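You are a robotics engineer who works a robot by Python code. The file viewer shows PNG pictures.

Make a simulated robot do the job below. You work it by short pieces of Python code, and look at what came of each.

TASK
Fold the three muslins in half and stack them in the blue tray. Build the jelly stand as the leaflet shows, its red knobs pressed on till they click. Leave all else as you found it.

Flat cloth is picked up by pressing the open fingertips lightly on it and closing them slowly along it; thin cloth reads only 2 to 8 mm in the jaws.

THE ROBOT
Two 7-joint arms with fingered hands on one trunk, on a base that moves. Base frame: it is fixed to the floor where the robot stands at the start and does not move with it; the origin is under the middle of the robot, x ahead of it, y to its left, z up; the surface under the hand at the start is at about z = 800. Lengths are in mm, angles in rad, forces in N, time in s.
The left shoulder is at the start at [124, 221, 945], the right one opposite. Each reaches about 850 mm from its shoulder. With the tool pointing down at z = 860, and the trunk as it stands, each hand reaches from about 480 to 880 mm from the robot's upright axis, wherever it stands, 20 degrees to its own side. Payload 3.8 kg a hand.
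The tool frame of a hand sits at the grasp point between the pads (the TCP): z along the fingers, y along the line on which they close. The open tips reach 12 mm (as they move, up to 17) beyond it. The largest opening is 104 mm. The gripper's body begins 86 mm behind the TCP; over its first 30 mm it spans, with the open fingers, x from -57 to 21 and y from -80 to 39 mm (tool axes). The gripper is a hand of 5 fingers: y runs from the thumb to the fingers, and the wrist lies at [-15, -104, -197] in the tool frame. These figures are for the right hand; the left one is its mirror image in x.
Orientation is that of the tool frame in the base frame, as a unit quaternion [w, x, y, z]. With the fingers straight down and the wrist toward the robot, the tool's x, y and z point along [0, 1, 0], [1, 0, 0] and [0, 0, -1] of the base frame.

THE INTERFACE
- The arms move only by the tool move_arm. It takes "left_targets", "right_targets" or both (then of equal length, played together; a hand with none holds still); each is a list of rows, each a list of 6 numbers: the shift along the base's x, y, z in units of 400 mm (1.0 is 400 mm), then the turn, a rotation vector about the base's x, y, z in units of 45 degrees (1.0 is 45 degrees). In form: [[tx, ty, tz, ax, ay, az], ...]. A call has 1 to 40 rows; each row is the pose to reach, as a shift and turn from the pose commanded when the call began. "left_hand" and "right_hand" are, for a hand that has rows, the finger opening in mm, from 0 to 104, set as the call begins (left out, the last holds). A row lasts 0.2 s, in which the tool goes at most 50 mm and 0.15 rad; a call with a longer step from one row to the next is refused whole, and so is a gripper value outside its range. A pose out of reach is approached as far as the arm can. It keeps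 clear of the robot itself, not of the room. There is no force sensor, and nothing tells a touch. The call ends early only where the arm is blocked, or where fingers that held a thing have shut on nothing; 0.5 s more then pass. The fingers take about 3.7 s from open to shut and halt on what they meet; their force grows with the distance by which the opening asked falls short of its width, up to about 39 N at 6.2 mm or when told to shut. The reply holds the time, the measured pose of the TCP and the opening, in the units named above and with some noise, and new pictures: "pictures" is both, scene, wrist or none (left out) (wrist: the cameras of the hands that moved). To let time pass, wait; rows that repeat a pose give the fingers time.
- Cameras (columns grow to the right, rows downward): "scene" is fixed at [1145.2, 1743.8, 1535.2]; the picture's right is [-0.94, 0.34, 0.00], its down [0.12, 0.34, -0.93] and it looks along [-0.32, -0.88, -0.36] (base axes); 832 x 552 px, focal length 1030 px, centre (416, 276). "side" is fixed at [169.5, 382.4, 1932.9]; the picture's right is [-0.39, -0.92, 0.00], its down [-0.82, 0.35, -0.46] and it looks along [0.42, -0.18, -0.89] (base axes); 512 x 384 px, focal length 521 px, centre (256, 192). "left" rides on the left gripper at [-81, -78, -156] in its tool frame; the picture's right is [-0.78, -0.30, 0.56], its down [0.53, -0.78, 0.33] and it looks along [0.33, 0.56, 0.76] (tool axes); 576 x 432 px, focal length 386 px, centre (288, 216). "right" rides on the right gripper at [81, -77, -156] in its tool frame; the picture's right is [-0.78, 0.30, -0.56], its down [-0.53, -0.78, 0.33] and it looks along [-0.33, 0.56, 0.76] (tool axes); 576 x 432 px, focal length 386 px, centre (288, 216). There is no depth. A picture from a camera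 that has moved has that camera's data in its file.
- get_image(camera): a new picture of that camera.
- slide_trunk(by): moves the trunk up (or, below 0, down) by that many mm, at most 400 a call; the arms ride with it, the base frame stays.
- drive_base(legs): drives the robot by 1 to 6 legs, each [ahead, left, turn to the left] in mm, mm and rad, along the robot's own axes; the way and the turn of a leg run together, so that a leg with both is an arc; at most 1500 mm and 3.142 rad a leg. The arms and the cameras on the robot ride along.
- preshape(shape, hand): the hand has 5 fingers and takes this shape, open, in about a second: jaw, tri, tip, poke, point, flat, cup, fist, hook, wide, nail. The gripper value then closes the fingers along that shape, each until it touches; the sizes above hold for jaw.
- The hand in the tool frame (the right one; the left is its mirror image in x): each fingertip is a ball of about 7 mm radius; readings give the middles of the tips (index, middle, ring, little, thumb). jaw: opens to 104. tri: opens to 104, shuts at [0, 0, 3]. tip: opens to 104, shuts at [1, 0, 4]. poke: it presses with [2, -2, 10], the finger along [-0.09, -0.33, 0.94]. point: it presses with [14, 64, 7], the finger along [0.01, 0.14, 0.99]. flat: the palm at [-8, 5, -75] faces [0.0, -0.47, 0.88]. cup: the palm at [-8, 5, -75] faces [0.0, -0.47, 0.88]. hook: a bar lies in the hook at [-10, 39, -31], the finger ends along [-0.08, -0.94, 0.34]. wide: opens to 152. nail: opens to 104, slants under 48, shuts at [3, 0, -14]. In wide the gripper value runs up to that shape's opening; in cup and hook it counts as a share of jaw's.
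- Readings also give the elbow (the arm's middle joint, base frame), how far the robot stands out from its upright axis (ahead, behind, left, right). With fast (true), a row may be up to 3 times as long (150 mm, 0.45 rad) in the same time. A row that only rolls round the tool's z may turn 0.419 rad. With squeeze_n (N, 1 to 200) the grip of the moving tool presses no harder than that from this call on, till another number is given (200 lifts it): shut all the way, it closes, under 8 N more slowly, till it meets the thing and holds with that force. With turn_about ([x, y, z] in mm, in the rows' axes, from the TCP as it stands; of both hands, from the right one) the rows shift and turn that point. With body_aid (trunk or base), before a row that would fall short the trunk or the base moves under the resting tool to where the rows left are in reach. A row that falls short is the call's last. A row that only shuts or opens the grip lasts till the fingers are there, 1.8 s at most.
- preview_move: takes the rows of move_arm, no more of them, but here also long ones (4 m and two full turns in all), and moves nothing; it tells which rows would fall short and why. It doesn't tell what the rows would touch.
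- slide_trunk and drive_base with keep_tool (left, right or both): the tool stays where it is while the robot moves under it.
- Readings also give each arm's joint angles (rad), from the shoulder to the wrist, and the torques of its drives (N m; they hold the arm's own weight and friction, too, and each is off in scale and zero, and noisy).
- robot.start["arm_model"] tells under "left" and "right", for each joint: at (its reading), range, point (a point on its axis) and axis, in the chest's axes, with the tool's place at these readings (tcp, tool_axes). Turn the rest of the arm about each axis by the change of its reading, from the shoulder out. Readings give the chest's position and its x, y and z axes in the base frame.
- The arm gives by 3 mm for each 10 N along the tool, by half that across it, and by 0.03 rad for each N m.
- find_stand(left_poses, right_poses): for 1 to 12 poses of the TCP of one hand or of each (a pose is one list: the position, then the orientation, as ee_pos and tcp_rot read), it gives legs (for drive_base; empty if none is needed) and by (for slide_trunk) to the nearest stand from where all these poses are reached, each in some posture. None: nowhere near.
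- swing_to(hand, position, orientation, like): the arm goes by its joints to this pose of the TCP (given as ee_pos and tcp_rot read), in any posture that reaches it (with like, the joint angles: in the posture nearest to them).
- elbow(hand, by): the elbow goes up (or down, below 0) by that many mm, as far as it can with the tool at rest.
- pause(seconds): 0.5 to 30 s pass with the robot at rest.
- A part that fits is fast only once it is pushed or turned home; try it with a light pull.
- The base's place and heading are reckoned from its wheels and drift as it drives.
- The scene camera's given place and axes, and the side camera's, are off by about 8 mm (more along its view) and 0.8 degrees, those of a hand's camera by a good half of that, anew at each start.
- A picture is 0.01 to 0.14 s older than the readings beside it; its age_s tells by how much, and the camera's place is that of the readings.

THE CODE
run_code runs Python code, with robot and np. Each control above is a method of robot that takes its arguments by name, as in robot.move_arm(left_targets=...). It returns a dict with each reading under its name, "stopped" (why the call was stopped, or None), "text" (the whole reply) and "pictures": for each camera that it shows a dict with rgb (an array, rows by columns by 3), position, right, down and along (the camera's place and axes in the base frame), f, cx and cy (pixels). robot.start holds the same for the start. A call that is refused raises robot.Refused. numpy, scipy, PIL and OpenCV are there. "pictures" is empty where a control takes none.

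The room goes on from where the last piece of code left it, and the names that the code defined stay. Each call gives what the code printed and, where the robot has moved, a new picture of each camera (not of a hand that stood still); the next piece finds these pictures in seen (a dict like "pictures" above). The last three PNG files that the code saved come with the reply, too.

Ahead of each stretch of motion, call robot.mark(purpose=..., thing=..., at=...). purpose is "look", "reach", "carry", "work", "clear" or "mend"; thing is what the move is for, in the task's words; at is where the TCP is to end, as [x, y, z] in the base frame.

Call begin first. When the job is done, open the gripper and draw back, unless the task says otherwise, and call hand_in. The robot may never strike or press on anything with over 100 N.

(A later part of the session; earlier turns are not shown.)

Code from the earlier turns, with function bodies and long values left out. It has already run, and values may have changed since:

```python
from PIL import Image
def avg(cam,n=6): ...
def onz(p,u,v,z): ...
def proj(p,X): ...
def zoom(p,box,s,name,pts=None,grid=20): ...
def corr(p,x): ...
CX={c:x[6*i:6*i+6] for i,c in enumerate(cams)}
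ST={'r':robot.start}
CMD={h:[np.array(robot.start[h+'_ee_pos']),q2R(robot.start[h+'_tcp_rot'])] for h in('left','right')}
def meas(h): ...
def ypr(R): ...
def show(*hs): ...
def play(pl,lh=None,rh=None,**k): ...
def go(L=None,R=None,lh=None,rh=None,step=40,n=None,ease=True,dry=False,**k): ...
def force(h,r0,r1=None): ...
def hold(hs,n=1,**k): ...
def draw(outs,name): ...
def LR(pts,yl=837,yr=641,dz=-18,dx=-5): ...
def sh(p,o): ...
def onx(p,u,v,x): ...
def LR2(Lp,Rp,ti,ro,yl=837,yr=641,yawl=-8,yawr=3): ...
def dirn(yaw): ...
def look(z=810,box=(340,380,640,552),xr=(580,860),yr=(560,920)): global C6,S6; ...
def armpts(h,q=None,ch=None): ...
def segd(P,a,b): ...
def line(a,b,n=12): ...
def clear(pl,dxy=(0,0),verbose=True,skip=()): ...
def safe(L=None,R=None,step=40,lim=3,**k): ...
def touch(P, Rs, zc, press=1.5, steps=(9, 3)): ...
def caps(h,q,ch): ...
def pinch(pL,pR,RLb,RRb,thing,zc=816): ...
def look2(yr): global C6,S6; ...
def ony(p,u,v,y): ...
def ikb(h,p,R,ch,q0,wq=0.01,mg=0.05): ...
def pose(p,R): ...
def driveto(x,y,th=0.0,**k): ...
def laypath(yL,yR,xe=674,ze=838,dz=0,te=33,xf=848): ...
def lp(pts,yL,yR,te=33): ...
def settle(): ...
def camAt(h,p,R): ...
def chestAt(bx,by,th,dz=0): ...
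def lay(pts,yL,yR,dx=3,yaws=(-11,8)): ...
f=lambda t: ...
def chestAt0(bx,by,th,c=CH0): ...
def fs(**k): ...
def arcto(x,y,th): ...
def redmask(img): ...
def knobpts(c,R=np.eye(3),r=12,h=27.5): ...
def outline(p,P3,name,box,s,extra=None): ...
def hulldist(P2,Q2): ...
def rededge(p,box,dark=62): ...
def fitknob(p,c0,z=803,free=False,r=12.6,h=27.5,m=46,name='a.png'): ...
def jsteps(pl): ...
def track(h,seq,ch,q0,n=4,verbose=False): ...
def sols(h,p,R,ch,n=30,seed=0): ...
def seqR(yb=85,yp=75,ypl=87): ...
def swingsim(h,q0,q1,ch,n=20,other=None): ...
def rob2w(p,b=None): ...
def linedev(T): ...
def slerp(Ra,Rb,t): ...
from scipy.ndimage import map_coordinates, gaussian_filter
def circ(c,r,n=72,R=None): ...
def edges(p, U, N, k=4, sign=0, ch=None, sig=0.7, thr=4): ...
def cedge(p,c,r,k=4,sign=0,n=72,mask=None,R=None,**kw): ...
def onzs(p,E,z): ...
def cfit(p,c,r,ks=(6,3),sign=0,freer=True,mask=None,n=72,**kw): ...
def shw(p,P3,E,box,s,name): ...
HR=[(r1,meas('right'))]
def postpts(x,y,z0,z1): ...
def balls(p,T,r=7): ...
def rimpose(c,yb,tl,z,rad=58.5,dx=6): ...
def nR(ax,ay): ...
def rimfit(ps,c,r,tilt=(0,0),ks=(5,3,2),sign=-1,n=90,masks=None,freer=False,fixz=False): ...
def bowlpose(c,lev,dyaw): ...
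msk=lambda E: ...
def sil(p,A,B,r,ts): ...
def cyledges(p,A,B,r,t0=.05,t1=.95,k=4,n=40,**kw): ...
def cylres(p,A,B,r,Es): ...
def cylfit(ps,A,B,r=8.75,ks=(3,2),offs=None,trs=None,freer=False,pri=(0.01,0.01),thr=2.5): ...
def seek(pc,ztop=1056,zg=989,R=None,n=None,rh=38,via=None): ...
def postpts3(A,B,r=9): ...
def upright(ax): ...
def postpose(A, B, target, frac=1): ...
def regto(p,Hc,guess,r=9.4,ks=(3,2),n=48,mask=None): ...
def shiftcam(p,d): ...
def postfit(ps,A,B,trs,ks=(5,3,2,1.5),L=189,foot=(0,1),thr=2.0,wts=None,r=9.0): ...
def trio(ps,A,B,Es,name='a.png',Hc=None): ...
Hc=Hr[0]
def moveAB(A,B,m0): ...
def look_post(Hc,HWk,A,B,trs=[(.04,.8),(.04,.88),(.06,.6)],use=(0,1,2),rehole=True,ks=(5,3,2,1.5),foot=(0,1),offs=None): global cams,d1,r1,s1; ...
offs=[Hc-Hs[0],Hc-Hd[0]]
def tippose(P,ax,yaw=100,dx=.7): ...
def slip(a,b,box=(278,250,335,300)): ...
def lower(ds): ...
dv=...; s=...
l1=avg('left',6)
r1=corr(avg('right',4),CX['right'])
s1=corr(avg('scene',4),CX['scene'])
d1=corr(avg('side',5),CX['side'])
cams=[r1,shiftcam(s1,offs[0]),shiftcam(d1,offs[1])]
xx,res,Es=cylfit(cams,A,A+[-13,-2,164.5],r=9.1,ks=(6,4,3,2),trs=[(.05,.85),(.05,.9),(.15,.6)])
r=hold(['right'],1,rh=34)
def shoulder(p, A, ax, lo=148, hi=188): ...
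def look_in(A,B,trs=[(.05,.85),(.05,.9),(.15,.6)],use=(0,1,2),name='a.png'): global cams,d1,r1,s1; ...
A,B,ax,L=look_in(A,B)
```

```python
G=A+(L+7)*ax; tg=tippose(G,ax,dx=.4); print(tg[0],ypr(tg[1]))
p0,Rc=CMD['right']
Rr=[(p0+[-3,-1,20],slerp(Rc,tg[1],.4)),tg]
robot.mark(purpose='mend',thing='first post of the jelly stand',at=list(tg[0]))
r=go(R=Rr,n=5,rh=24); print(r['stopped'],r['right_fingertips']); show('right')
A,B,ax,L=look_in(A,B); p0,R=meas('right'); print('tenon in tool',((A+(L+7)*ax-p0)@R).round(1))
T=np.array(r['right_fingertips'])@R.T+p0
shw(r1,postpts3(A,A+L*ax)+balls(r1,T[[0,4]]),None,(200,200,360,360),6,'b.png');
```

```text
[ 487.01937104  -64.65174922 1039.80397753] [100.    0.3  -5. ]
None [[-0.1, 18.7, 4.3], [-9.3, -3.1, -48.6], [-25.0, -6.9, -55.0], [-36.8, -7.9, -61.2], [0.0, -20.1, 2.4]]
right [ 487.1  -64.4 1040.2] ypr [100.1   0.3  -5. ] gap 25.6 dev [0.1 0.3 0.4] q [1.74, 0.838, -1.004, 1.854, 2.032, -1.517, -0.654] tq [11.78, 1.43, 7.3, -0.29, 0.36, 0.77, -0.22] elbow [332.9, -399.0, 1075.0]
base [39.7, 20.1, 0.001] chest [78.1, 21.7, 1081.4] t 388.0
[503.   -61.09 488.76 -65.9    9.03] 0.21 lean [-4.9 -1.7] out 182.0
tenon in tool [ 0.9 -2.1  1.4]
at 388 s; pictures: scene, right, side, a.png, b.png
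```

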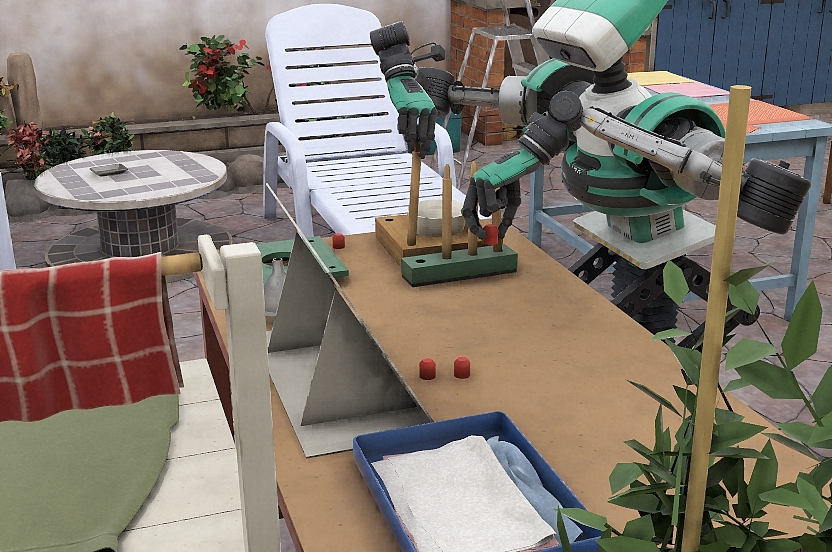

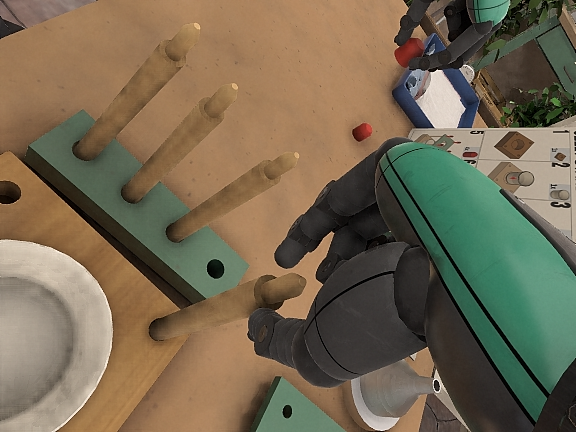

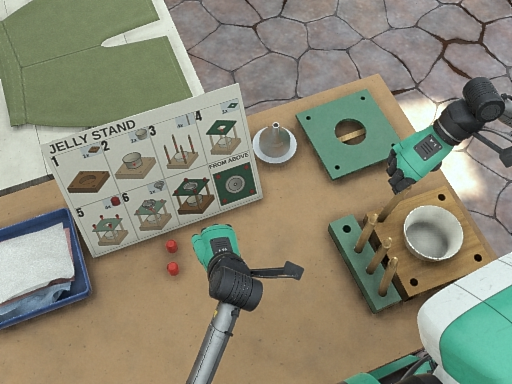

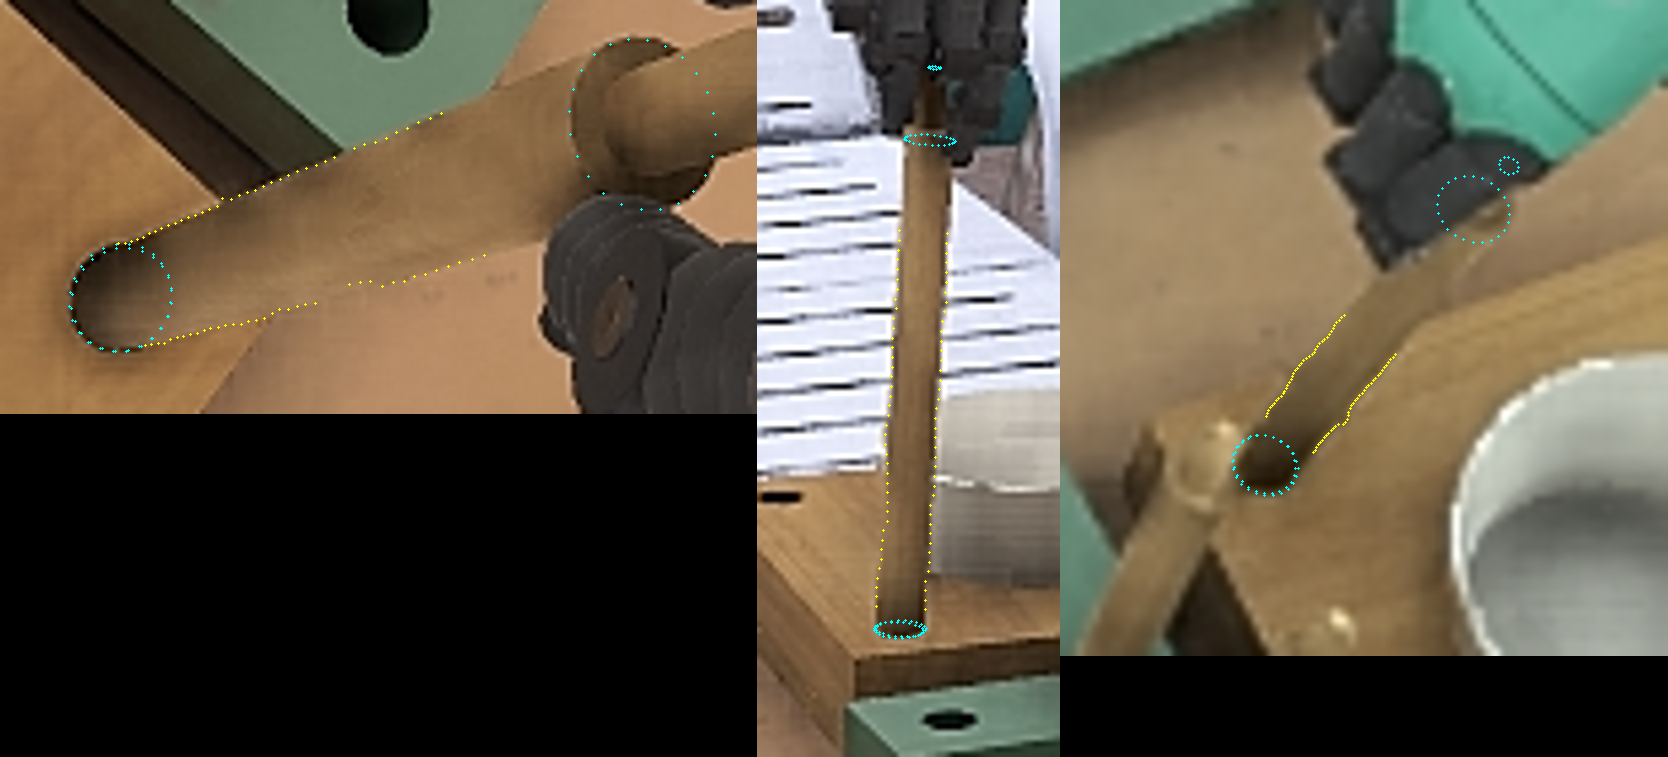

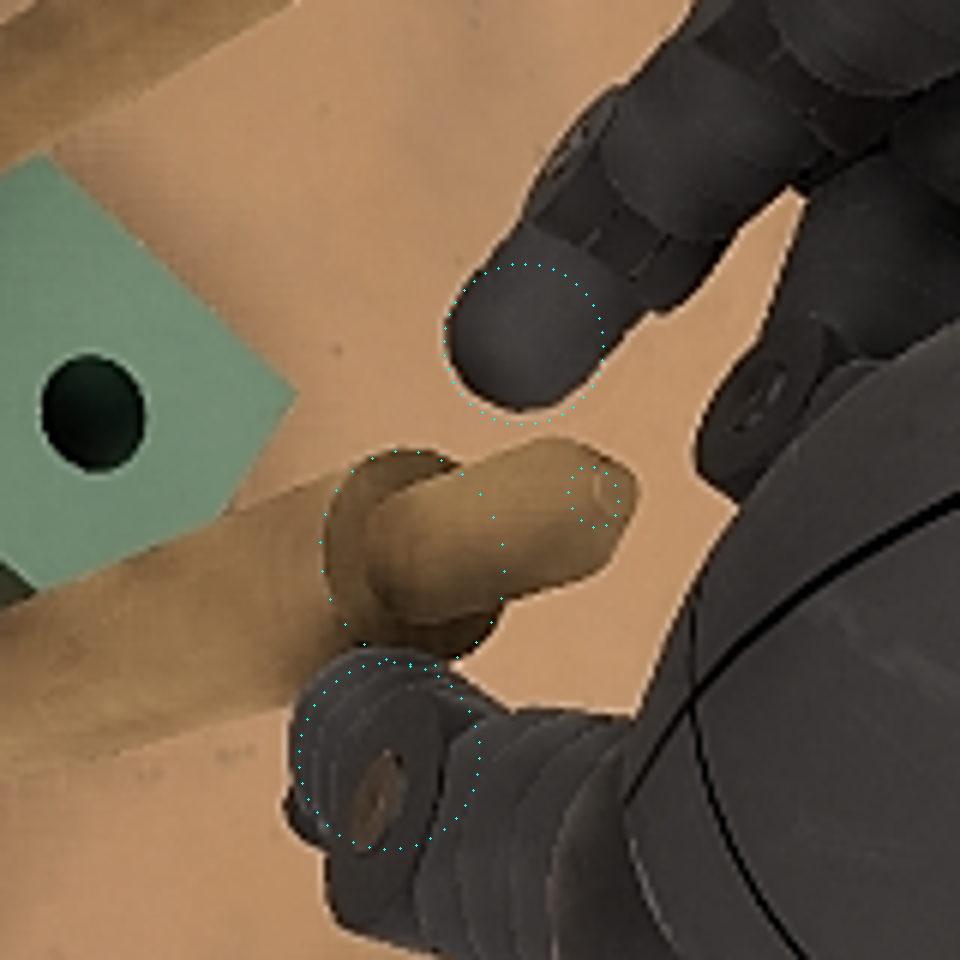

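```python
r=hold(['right'],1,rh=0,squeeze_n=9); print(r['stopped'],r['right_finger_gap'],r['right_fingertips'])
if r['right_finger_gap']>3:
    A3=A-4*ax; r0=ST['r']
    Rr=[postpose(A3,B,A3,.5),postpose(A3,B,A3,1)]
    r=go(R=Rr,n=3); print(r['stopped'],r['right_finger_gap'],r['right_fingertips'],force('right',r0)); show('right')
    A,B,ax,L=look_in(A,A+[0,0,164.5],name='b.png')
    if abs(ax[0])<.02 and abs(ax[1])<.02 and r['right_finger_gap']>3:
        robot.mark(purpose='work',thing='first post of the jelly stand',at=[503,-61,1012])
        s,dv=lower((2,4)); A,B,ax,L=look_in(A,B)
```

```text
None 15.1 [[0.7, 10.3, 4.2], [-7.6, -2.8, -53.4], [-25.1, -7.1, -61.7], [-36.0, -7.6, -66.9], [0.4, -18.4, 3.4]]
None 14.7 [[0.7, 10.3, 4.2], [-8.2, -1.2, -58.0], [-24.7, -5.1, -65.2], [-37.0, -5.0, -70.2], [0.4, -18.4, 3.4]] [-0.1  0.6 -2.4]
right [ 503.8  -59.1 1040.8] ypr [100.1  -0.5   0. ] gap 14.7 dev [ 0.3 -0.1  0.3] q [1.763, 0.744, -1.035, 1.71, 2.044, -1.59, -0.656] tq [14.1, 1.16, 7.61, 0.15, 0.47, 0.73, -0.22] elbow [350.8, -378.0, 1077.8]
base [39.7, 20.1, 0.001] chest [78.0, 21.5, 1081.4] t 390.7
[502.84 -60.77 503.19 -60.14   9.1 ] 0.16 lean [0.1 0.2] out 180.5
None z 1039.3 dev [-0.7 -0.1  2.8] gap 13.4 F [0.2 0.1 5.8] slip (1, -1, 0.99) [0.7, 10.3, 4.2] [0.1, -17.5, 2.7]
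[502.96 -60.59 501.89 -59.98   9.1 ] 0.13 lean [-0.4  0.2] out 181.0
at 391 s; pictures: scene, right, side, b.png, a.png
```

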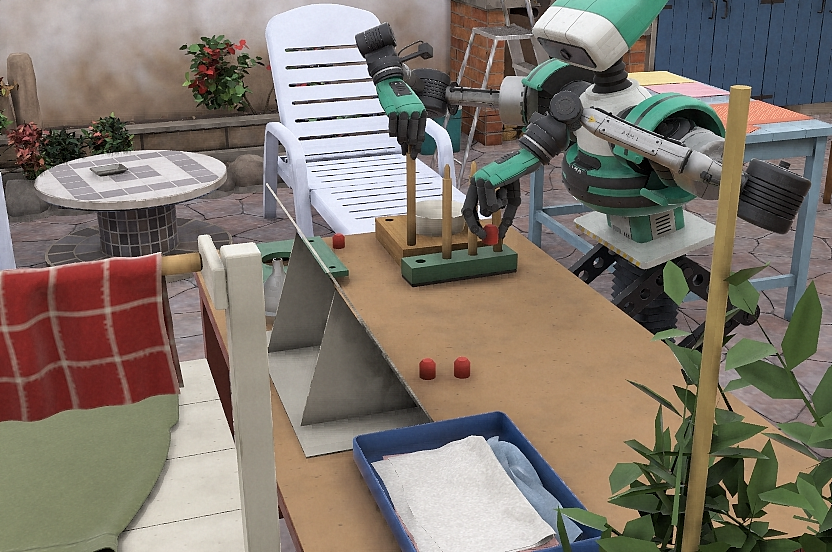

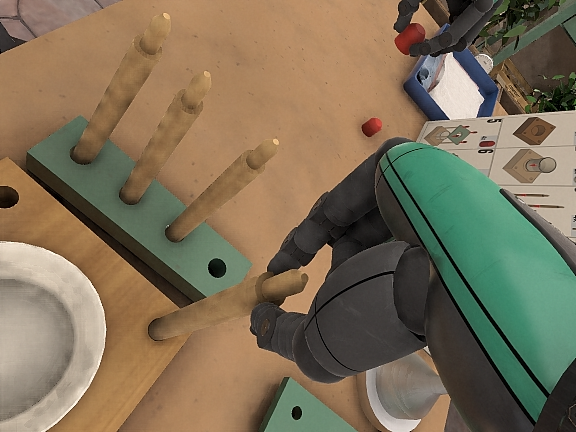

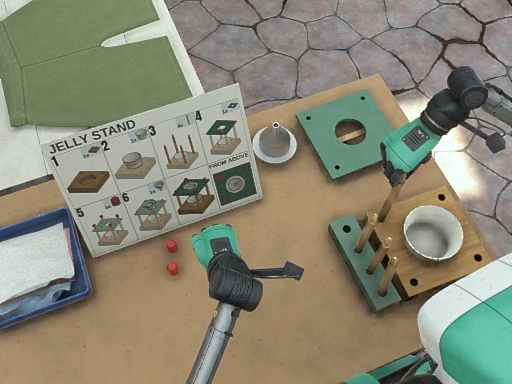

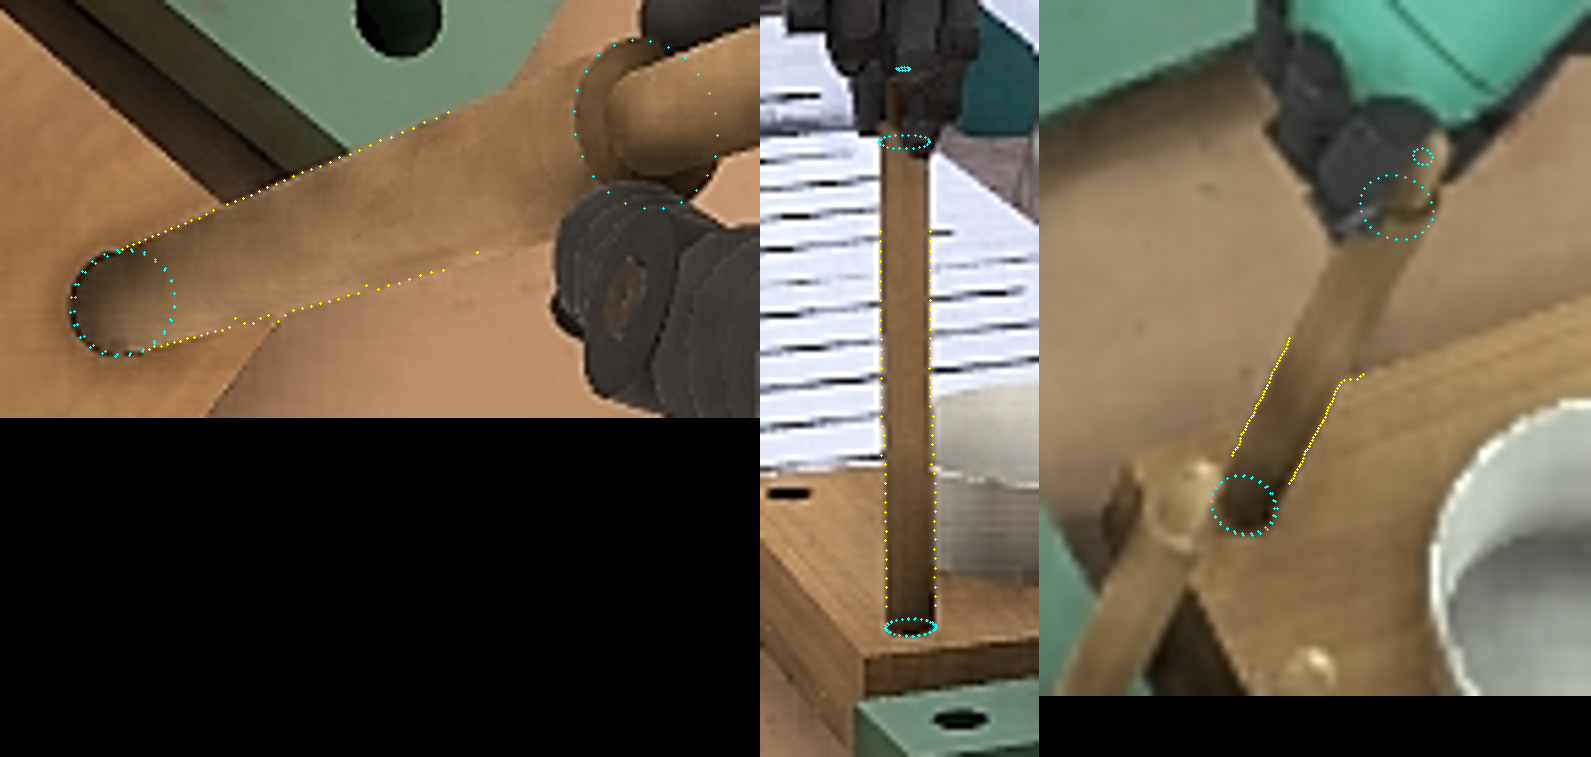

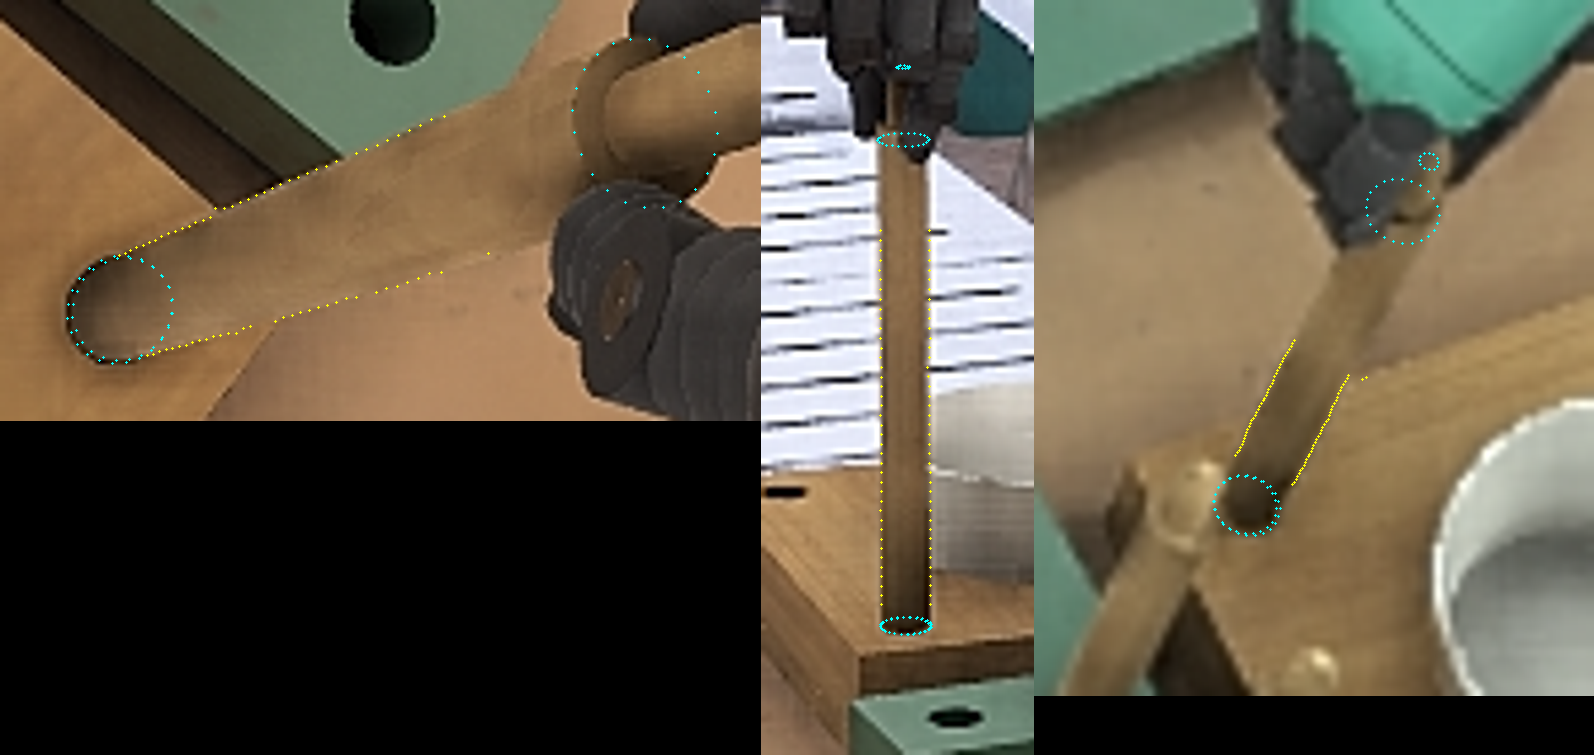

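```python
rz=ST['r']
r=hold(['right'],1,squeeze_n=18,rh=0); print(r['stopped'],r['right_finger_gap'],r['right_fingertips'][0],r['right_fingertips'][4],meas('right')[0]-CMD['right'][0])
if r['right_finger_gap']>2:
    s,dv=lower((3,)); A,B,ax,L=look_in(A,B)
    zoom(r1,(200,200,360,360),6,'b.png',grid=0)
```

```text
None 12.2 [2.3, 8.6, 4.8] [0.1, -17.5, 2.7] [-0.62852873  0.04942253  2.36702275]
None z 1038.1 dev [-0.6  0.8  4.6] gap 12.2 F [-0.1  1.3  3.6] slip (0, -1, 0.99) [2.0, 8.8, 3.1] [0.1, -17.5, 2.7]
[502.91 -60.79 500.64 -60.28   9.09] 0.14 lean [-0.8  0.2] out 182.5
at 393 s; pictures: scene, side, a.png, b.png
```

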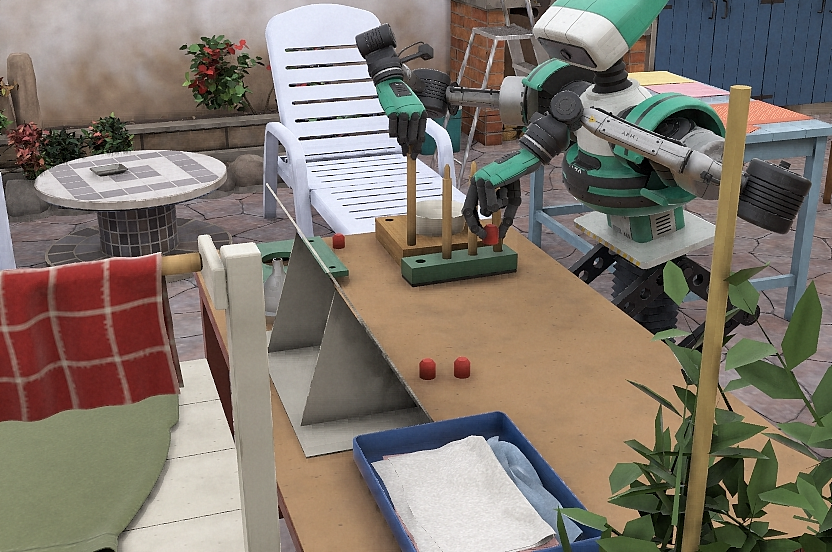

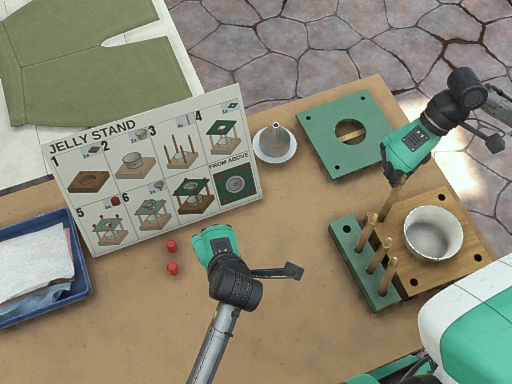

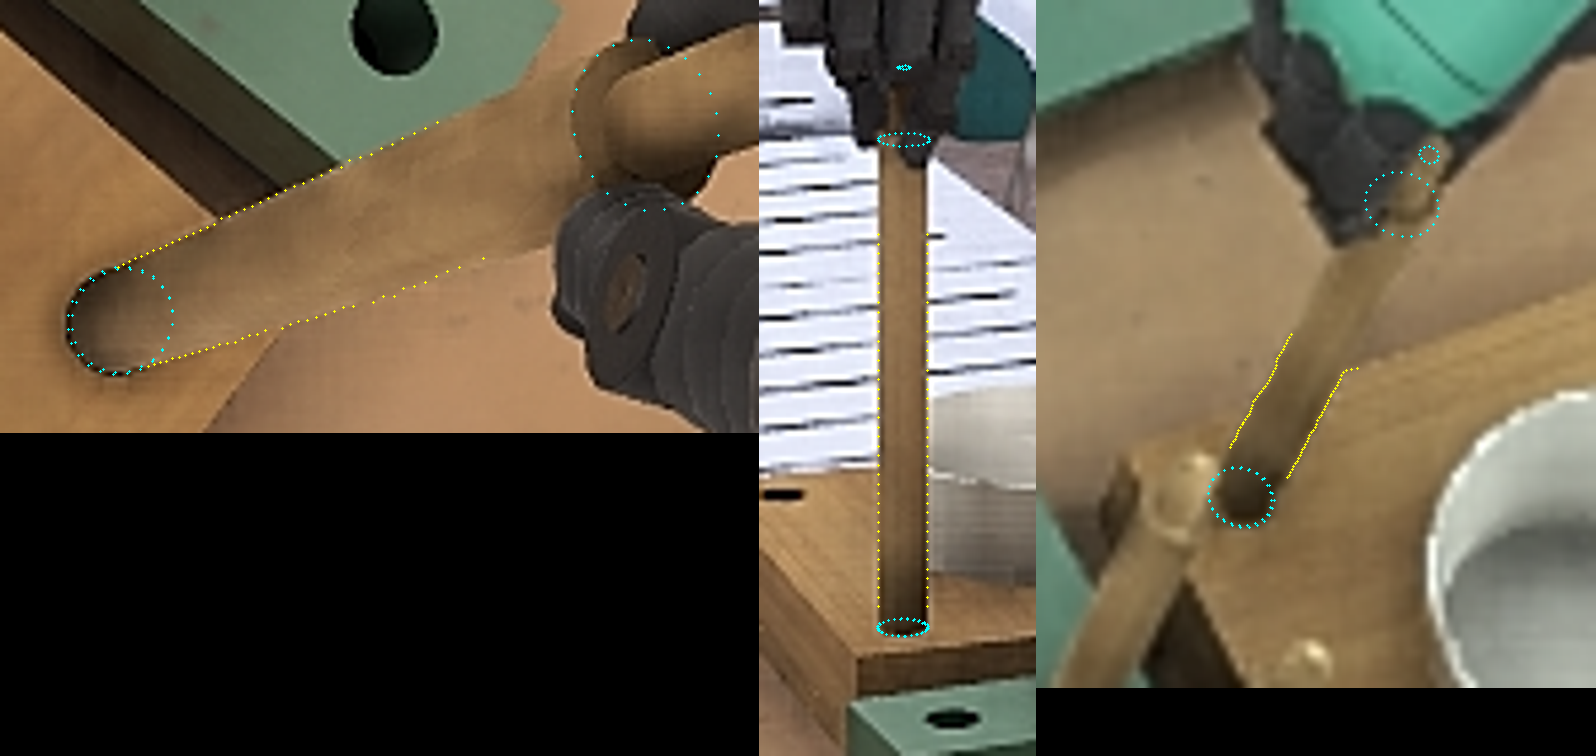

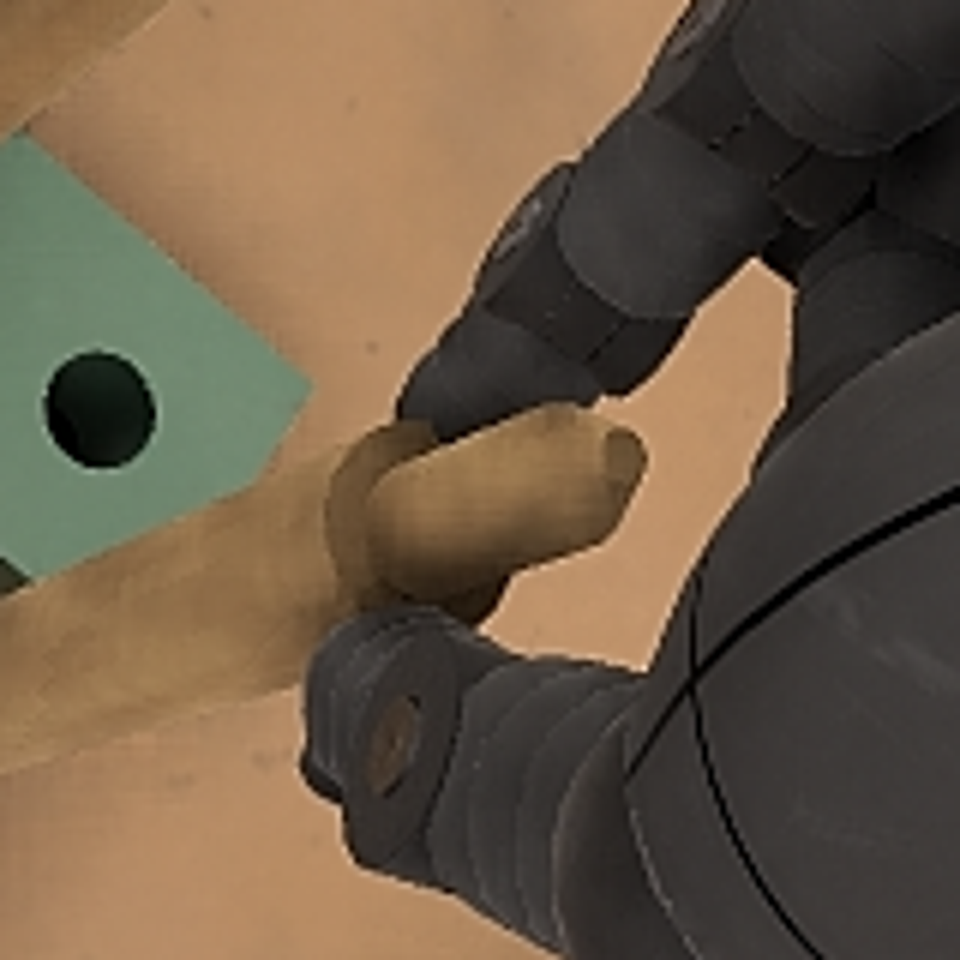

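```python
def enh(p,box,s,g=.4):
    im=(255*(p['rgb']/255.)**g).astype(np.uint8); return dict(p,rgb=im)
ims=[]
for p,(u,v) in((corr(HR[3][0],CX['right']),(79,398)),(corr(HR[3][0],CX['right']),(135,192)),(corr(HR[4][0],CX['right']),(203,323)),(corr(HR[4][0],CX['right']),(72,207))):
    c_=cfit(p,onz(p,u,v,850.5),9.4,ks=(4,2),sign=1)[0]; w=int(386*16/np.linalg.norm(c_-p['position']))+4
    im=shw(enh(p,None,None),[circ(c_-[0,0,d],9.4,n_) for d,n_ in((8,10),(35,20))],None,(u-w,v-w,u+w,v+w),500/(2*w),None); ims.append(im.resize((500,500)))
im=Image.new('RGB',(1000,1000))
for i,a in enumerate(ims): im.paste(a,(500*(i%2),500*(i//2)))
im.save('a.png')
```

```text
at 393 s; pictures: a.png
```

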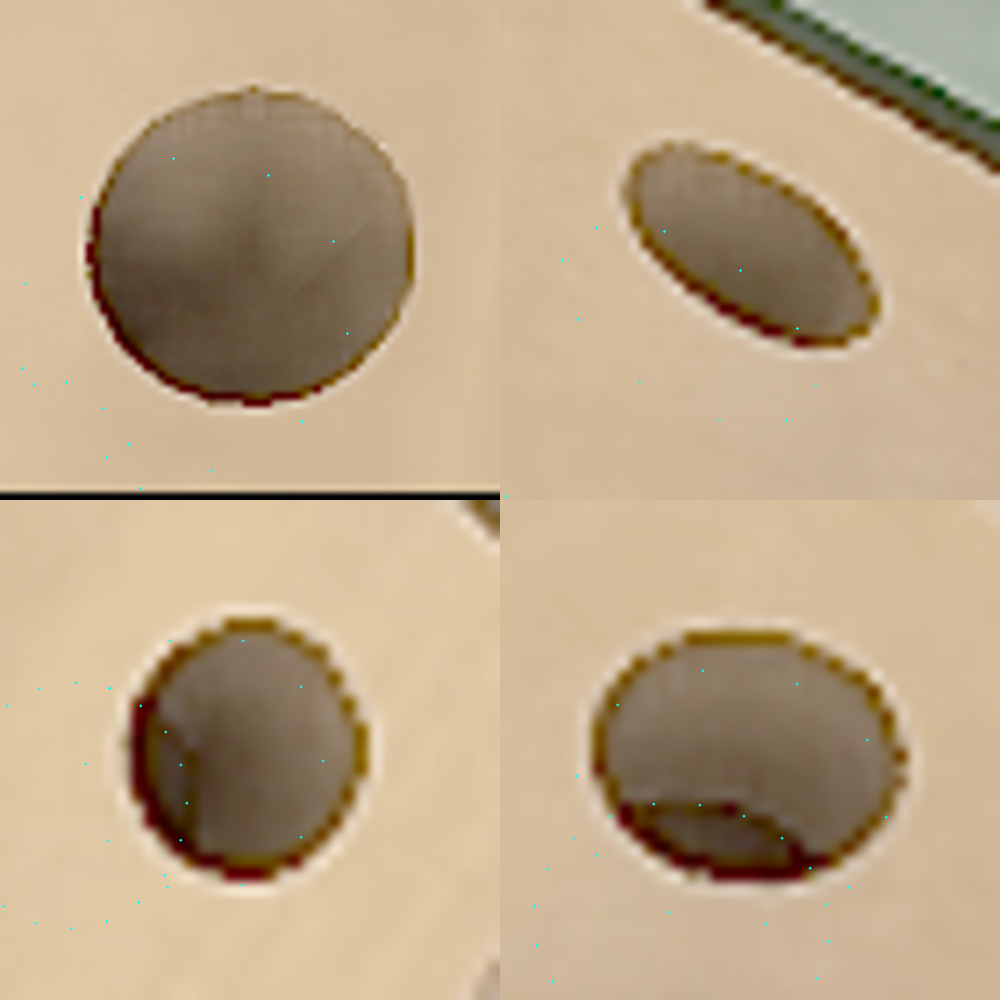

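```python
def push(d,dxy=(0,0),n=1,**k):
    p0,Rc=CMD['right']; a=robot.get_image(camera='right')['pictures']['right']
    r=play({'right':[(p0+np.r_[dxy,-d]*(i+1)/n,Rc) for i in range(n)]},**k); b=robot.get_image(camera='right')['pictures']['right']
    dv=meas('right')[0]-CMD['right'][0]
    print(r['stopped'],'z',meas('right')[0][2],'dev',dv.round(1),'gap',r['right_finger_gap'],'F',force('right',r0),'slip',slip(a,b),r['right_fingertips'][0],r['right_fingertips'][4]); return dv
dv=push(5,(2,0),2); A,B,ax,L=look_in(A,B); zoom(r1,(200,200,360,360),6,'b.png',grid=0)
```

```text
None z 1034.7 dev [-1.2  0.7  6.2] gap 12.4 F [ 0.4  0.1 11.1] slip (0, 0, 1.0) [2.0, 8.8, 3.1] [-1.4, -16.8, 3.4]
[502.78 -60.9  501.99 -59.91   9.01] 0.12 lean [-0.3  0.3] out 179.5
at 393 s; pictures: scene, right, side, a.png, b.png
```

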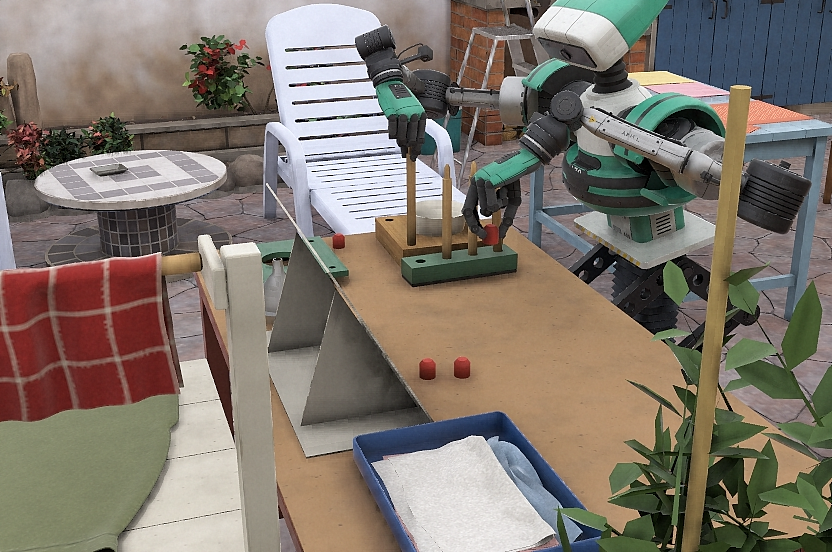

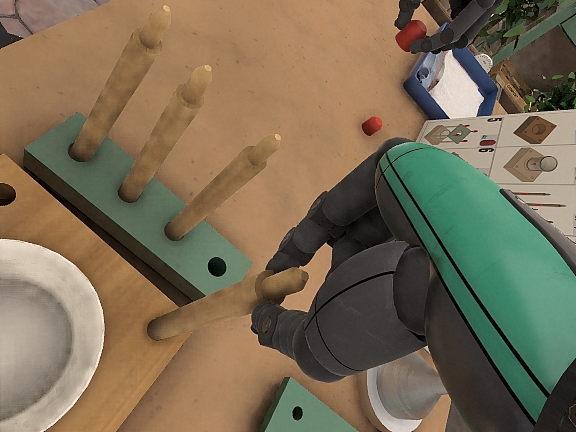

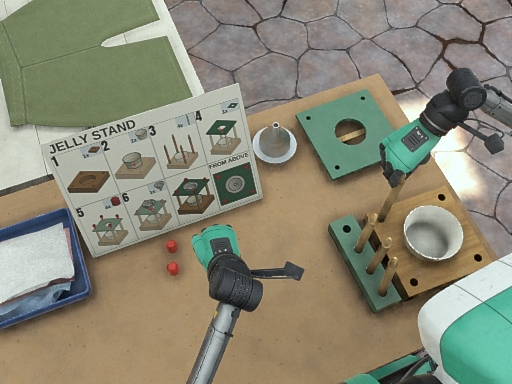

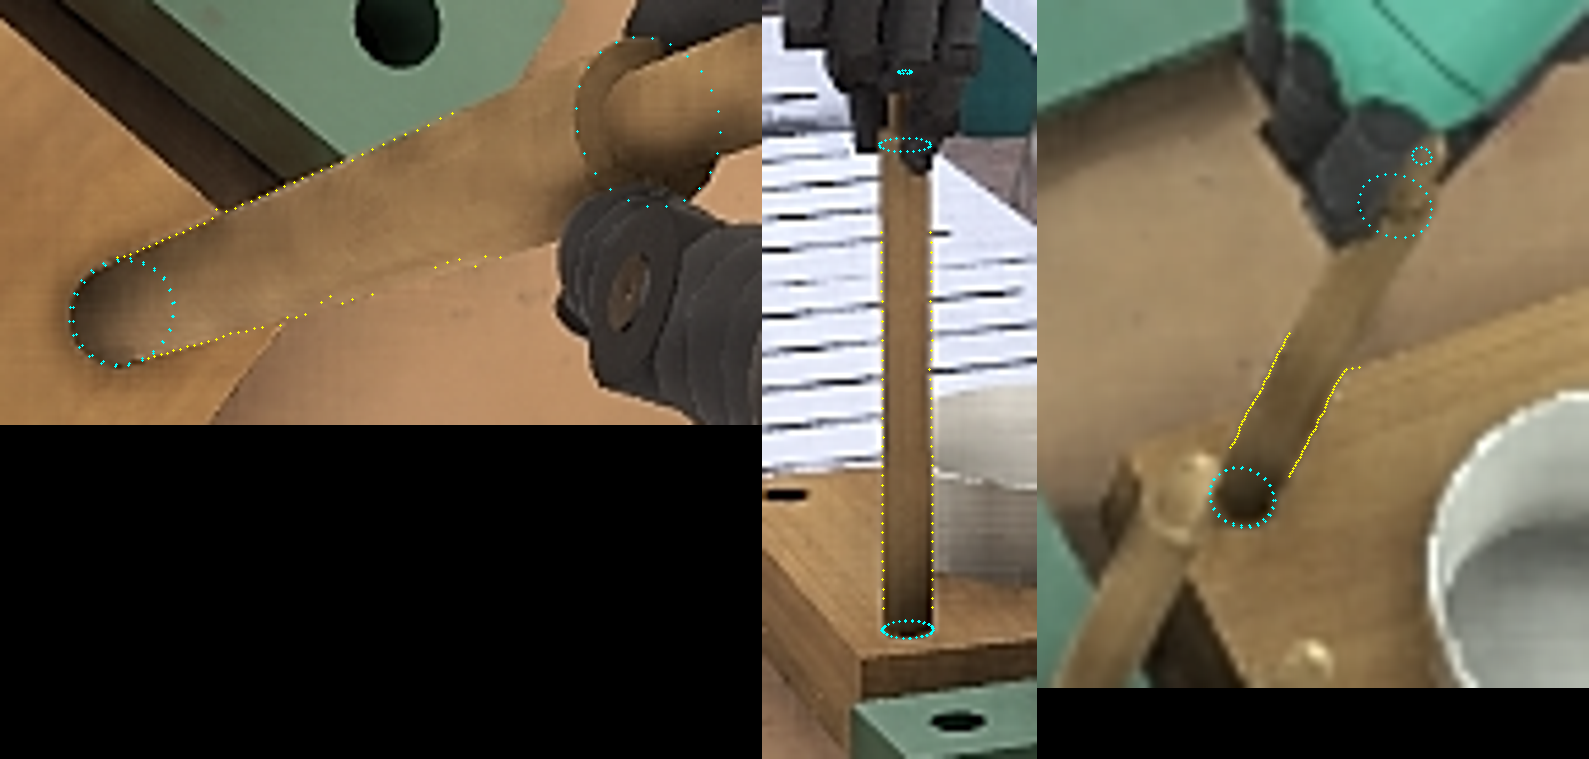

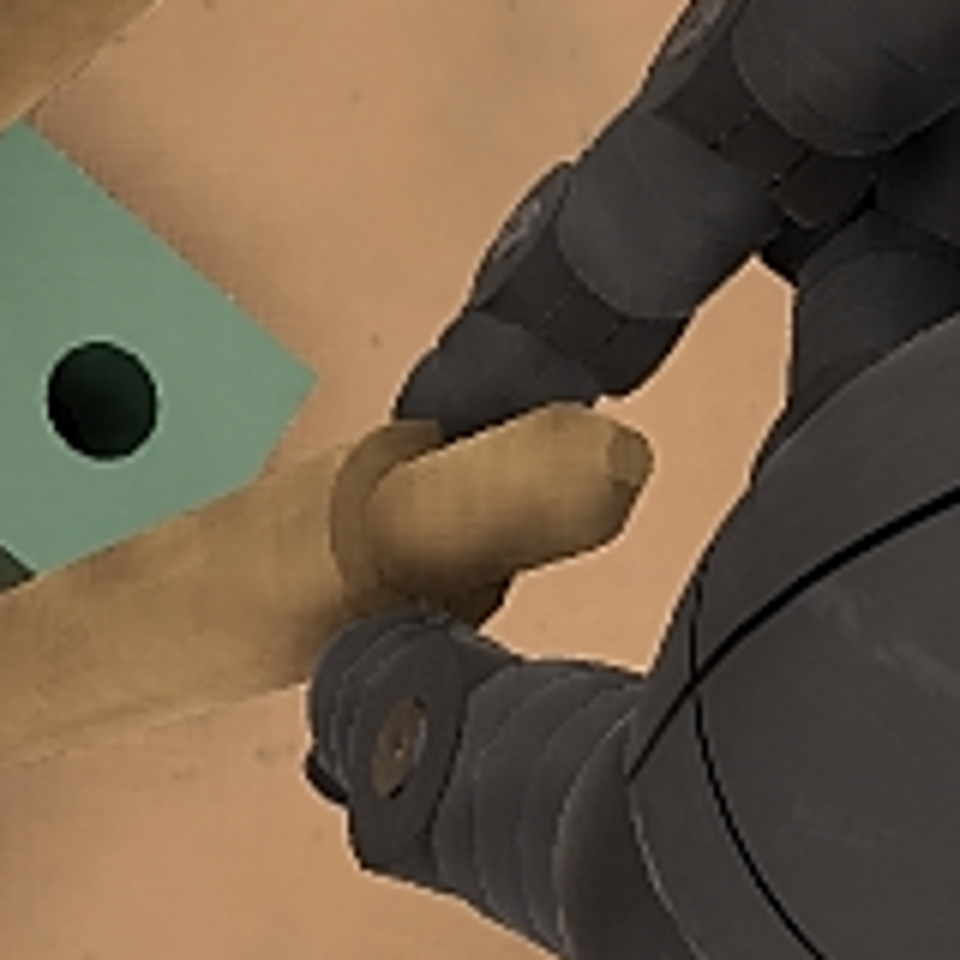

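```python
dv=push(6,(0.3,-0.4),2)
if dv[2]<9 and ST['r']['right_finger_gap']>8: dv=push(9,(0,0),3)
A,B,ax,L=look_in(A,B); zoom(r1,(200,200,360,360),6,'b.png',grid=0)
```

```text
STOPPED stopped in row 2 (right hand): the held thing left the tool; the commanded pose is now the measured one
right short by [ 0.1 -0.5 -0. ]
stopped in row 2 (right hand): the held thing left the tool; the commanded pose is now the measured one z 1022.5 dev [0. 0. 0.] gap 0.0 F [ 0.3  1.  -1.8] slip (-8, 14, 0.44) [2.3, 4.6, 4.5] [0.0, -7.9, 2.6]
[502.87 -60.73 487.79 -64.75   9.1 ] 0.2 lean [-5.2 -1.4] out 179.5
at 394 s; pictures: scene, right, side, a.png, b.png
```

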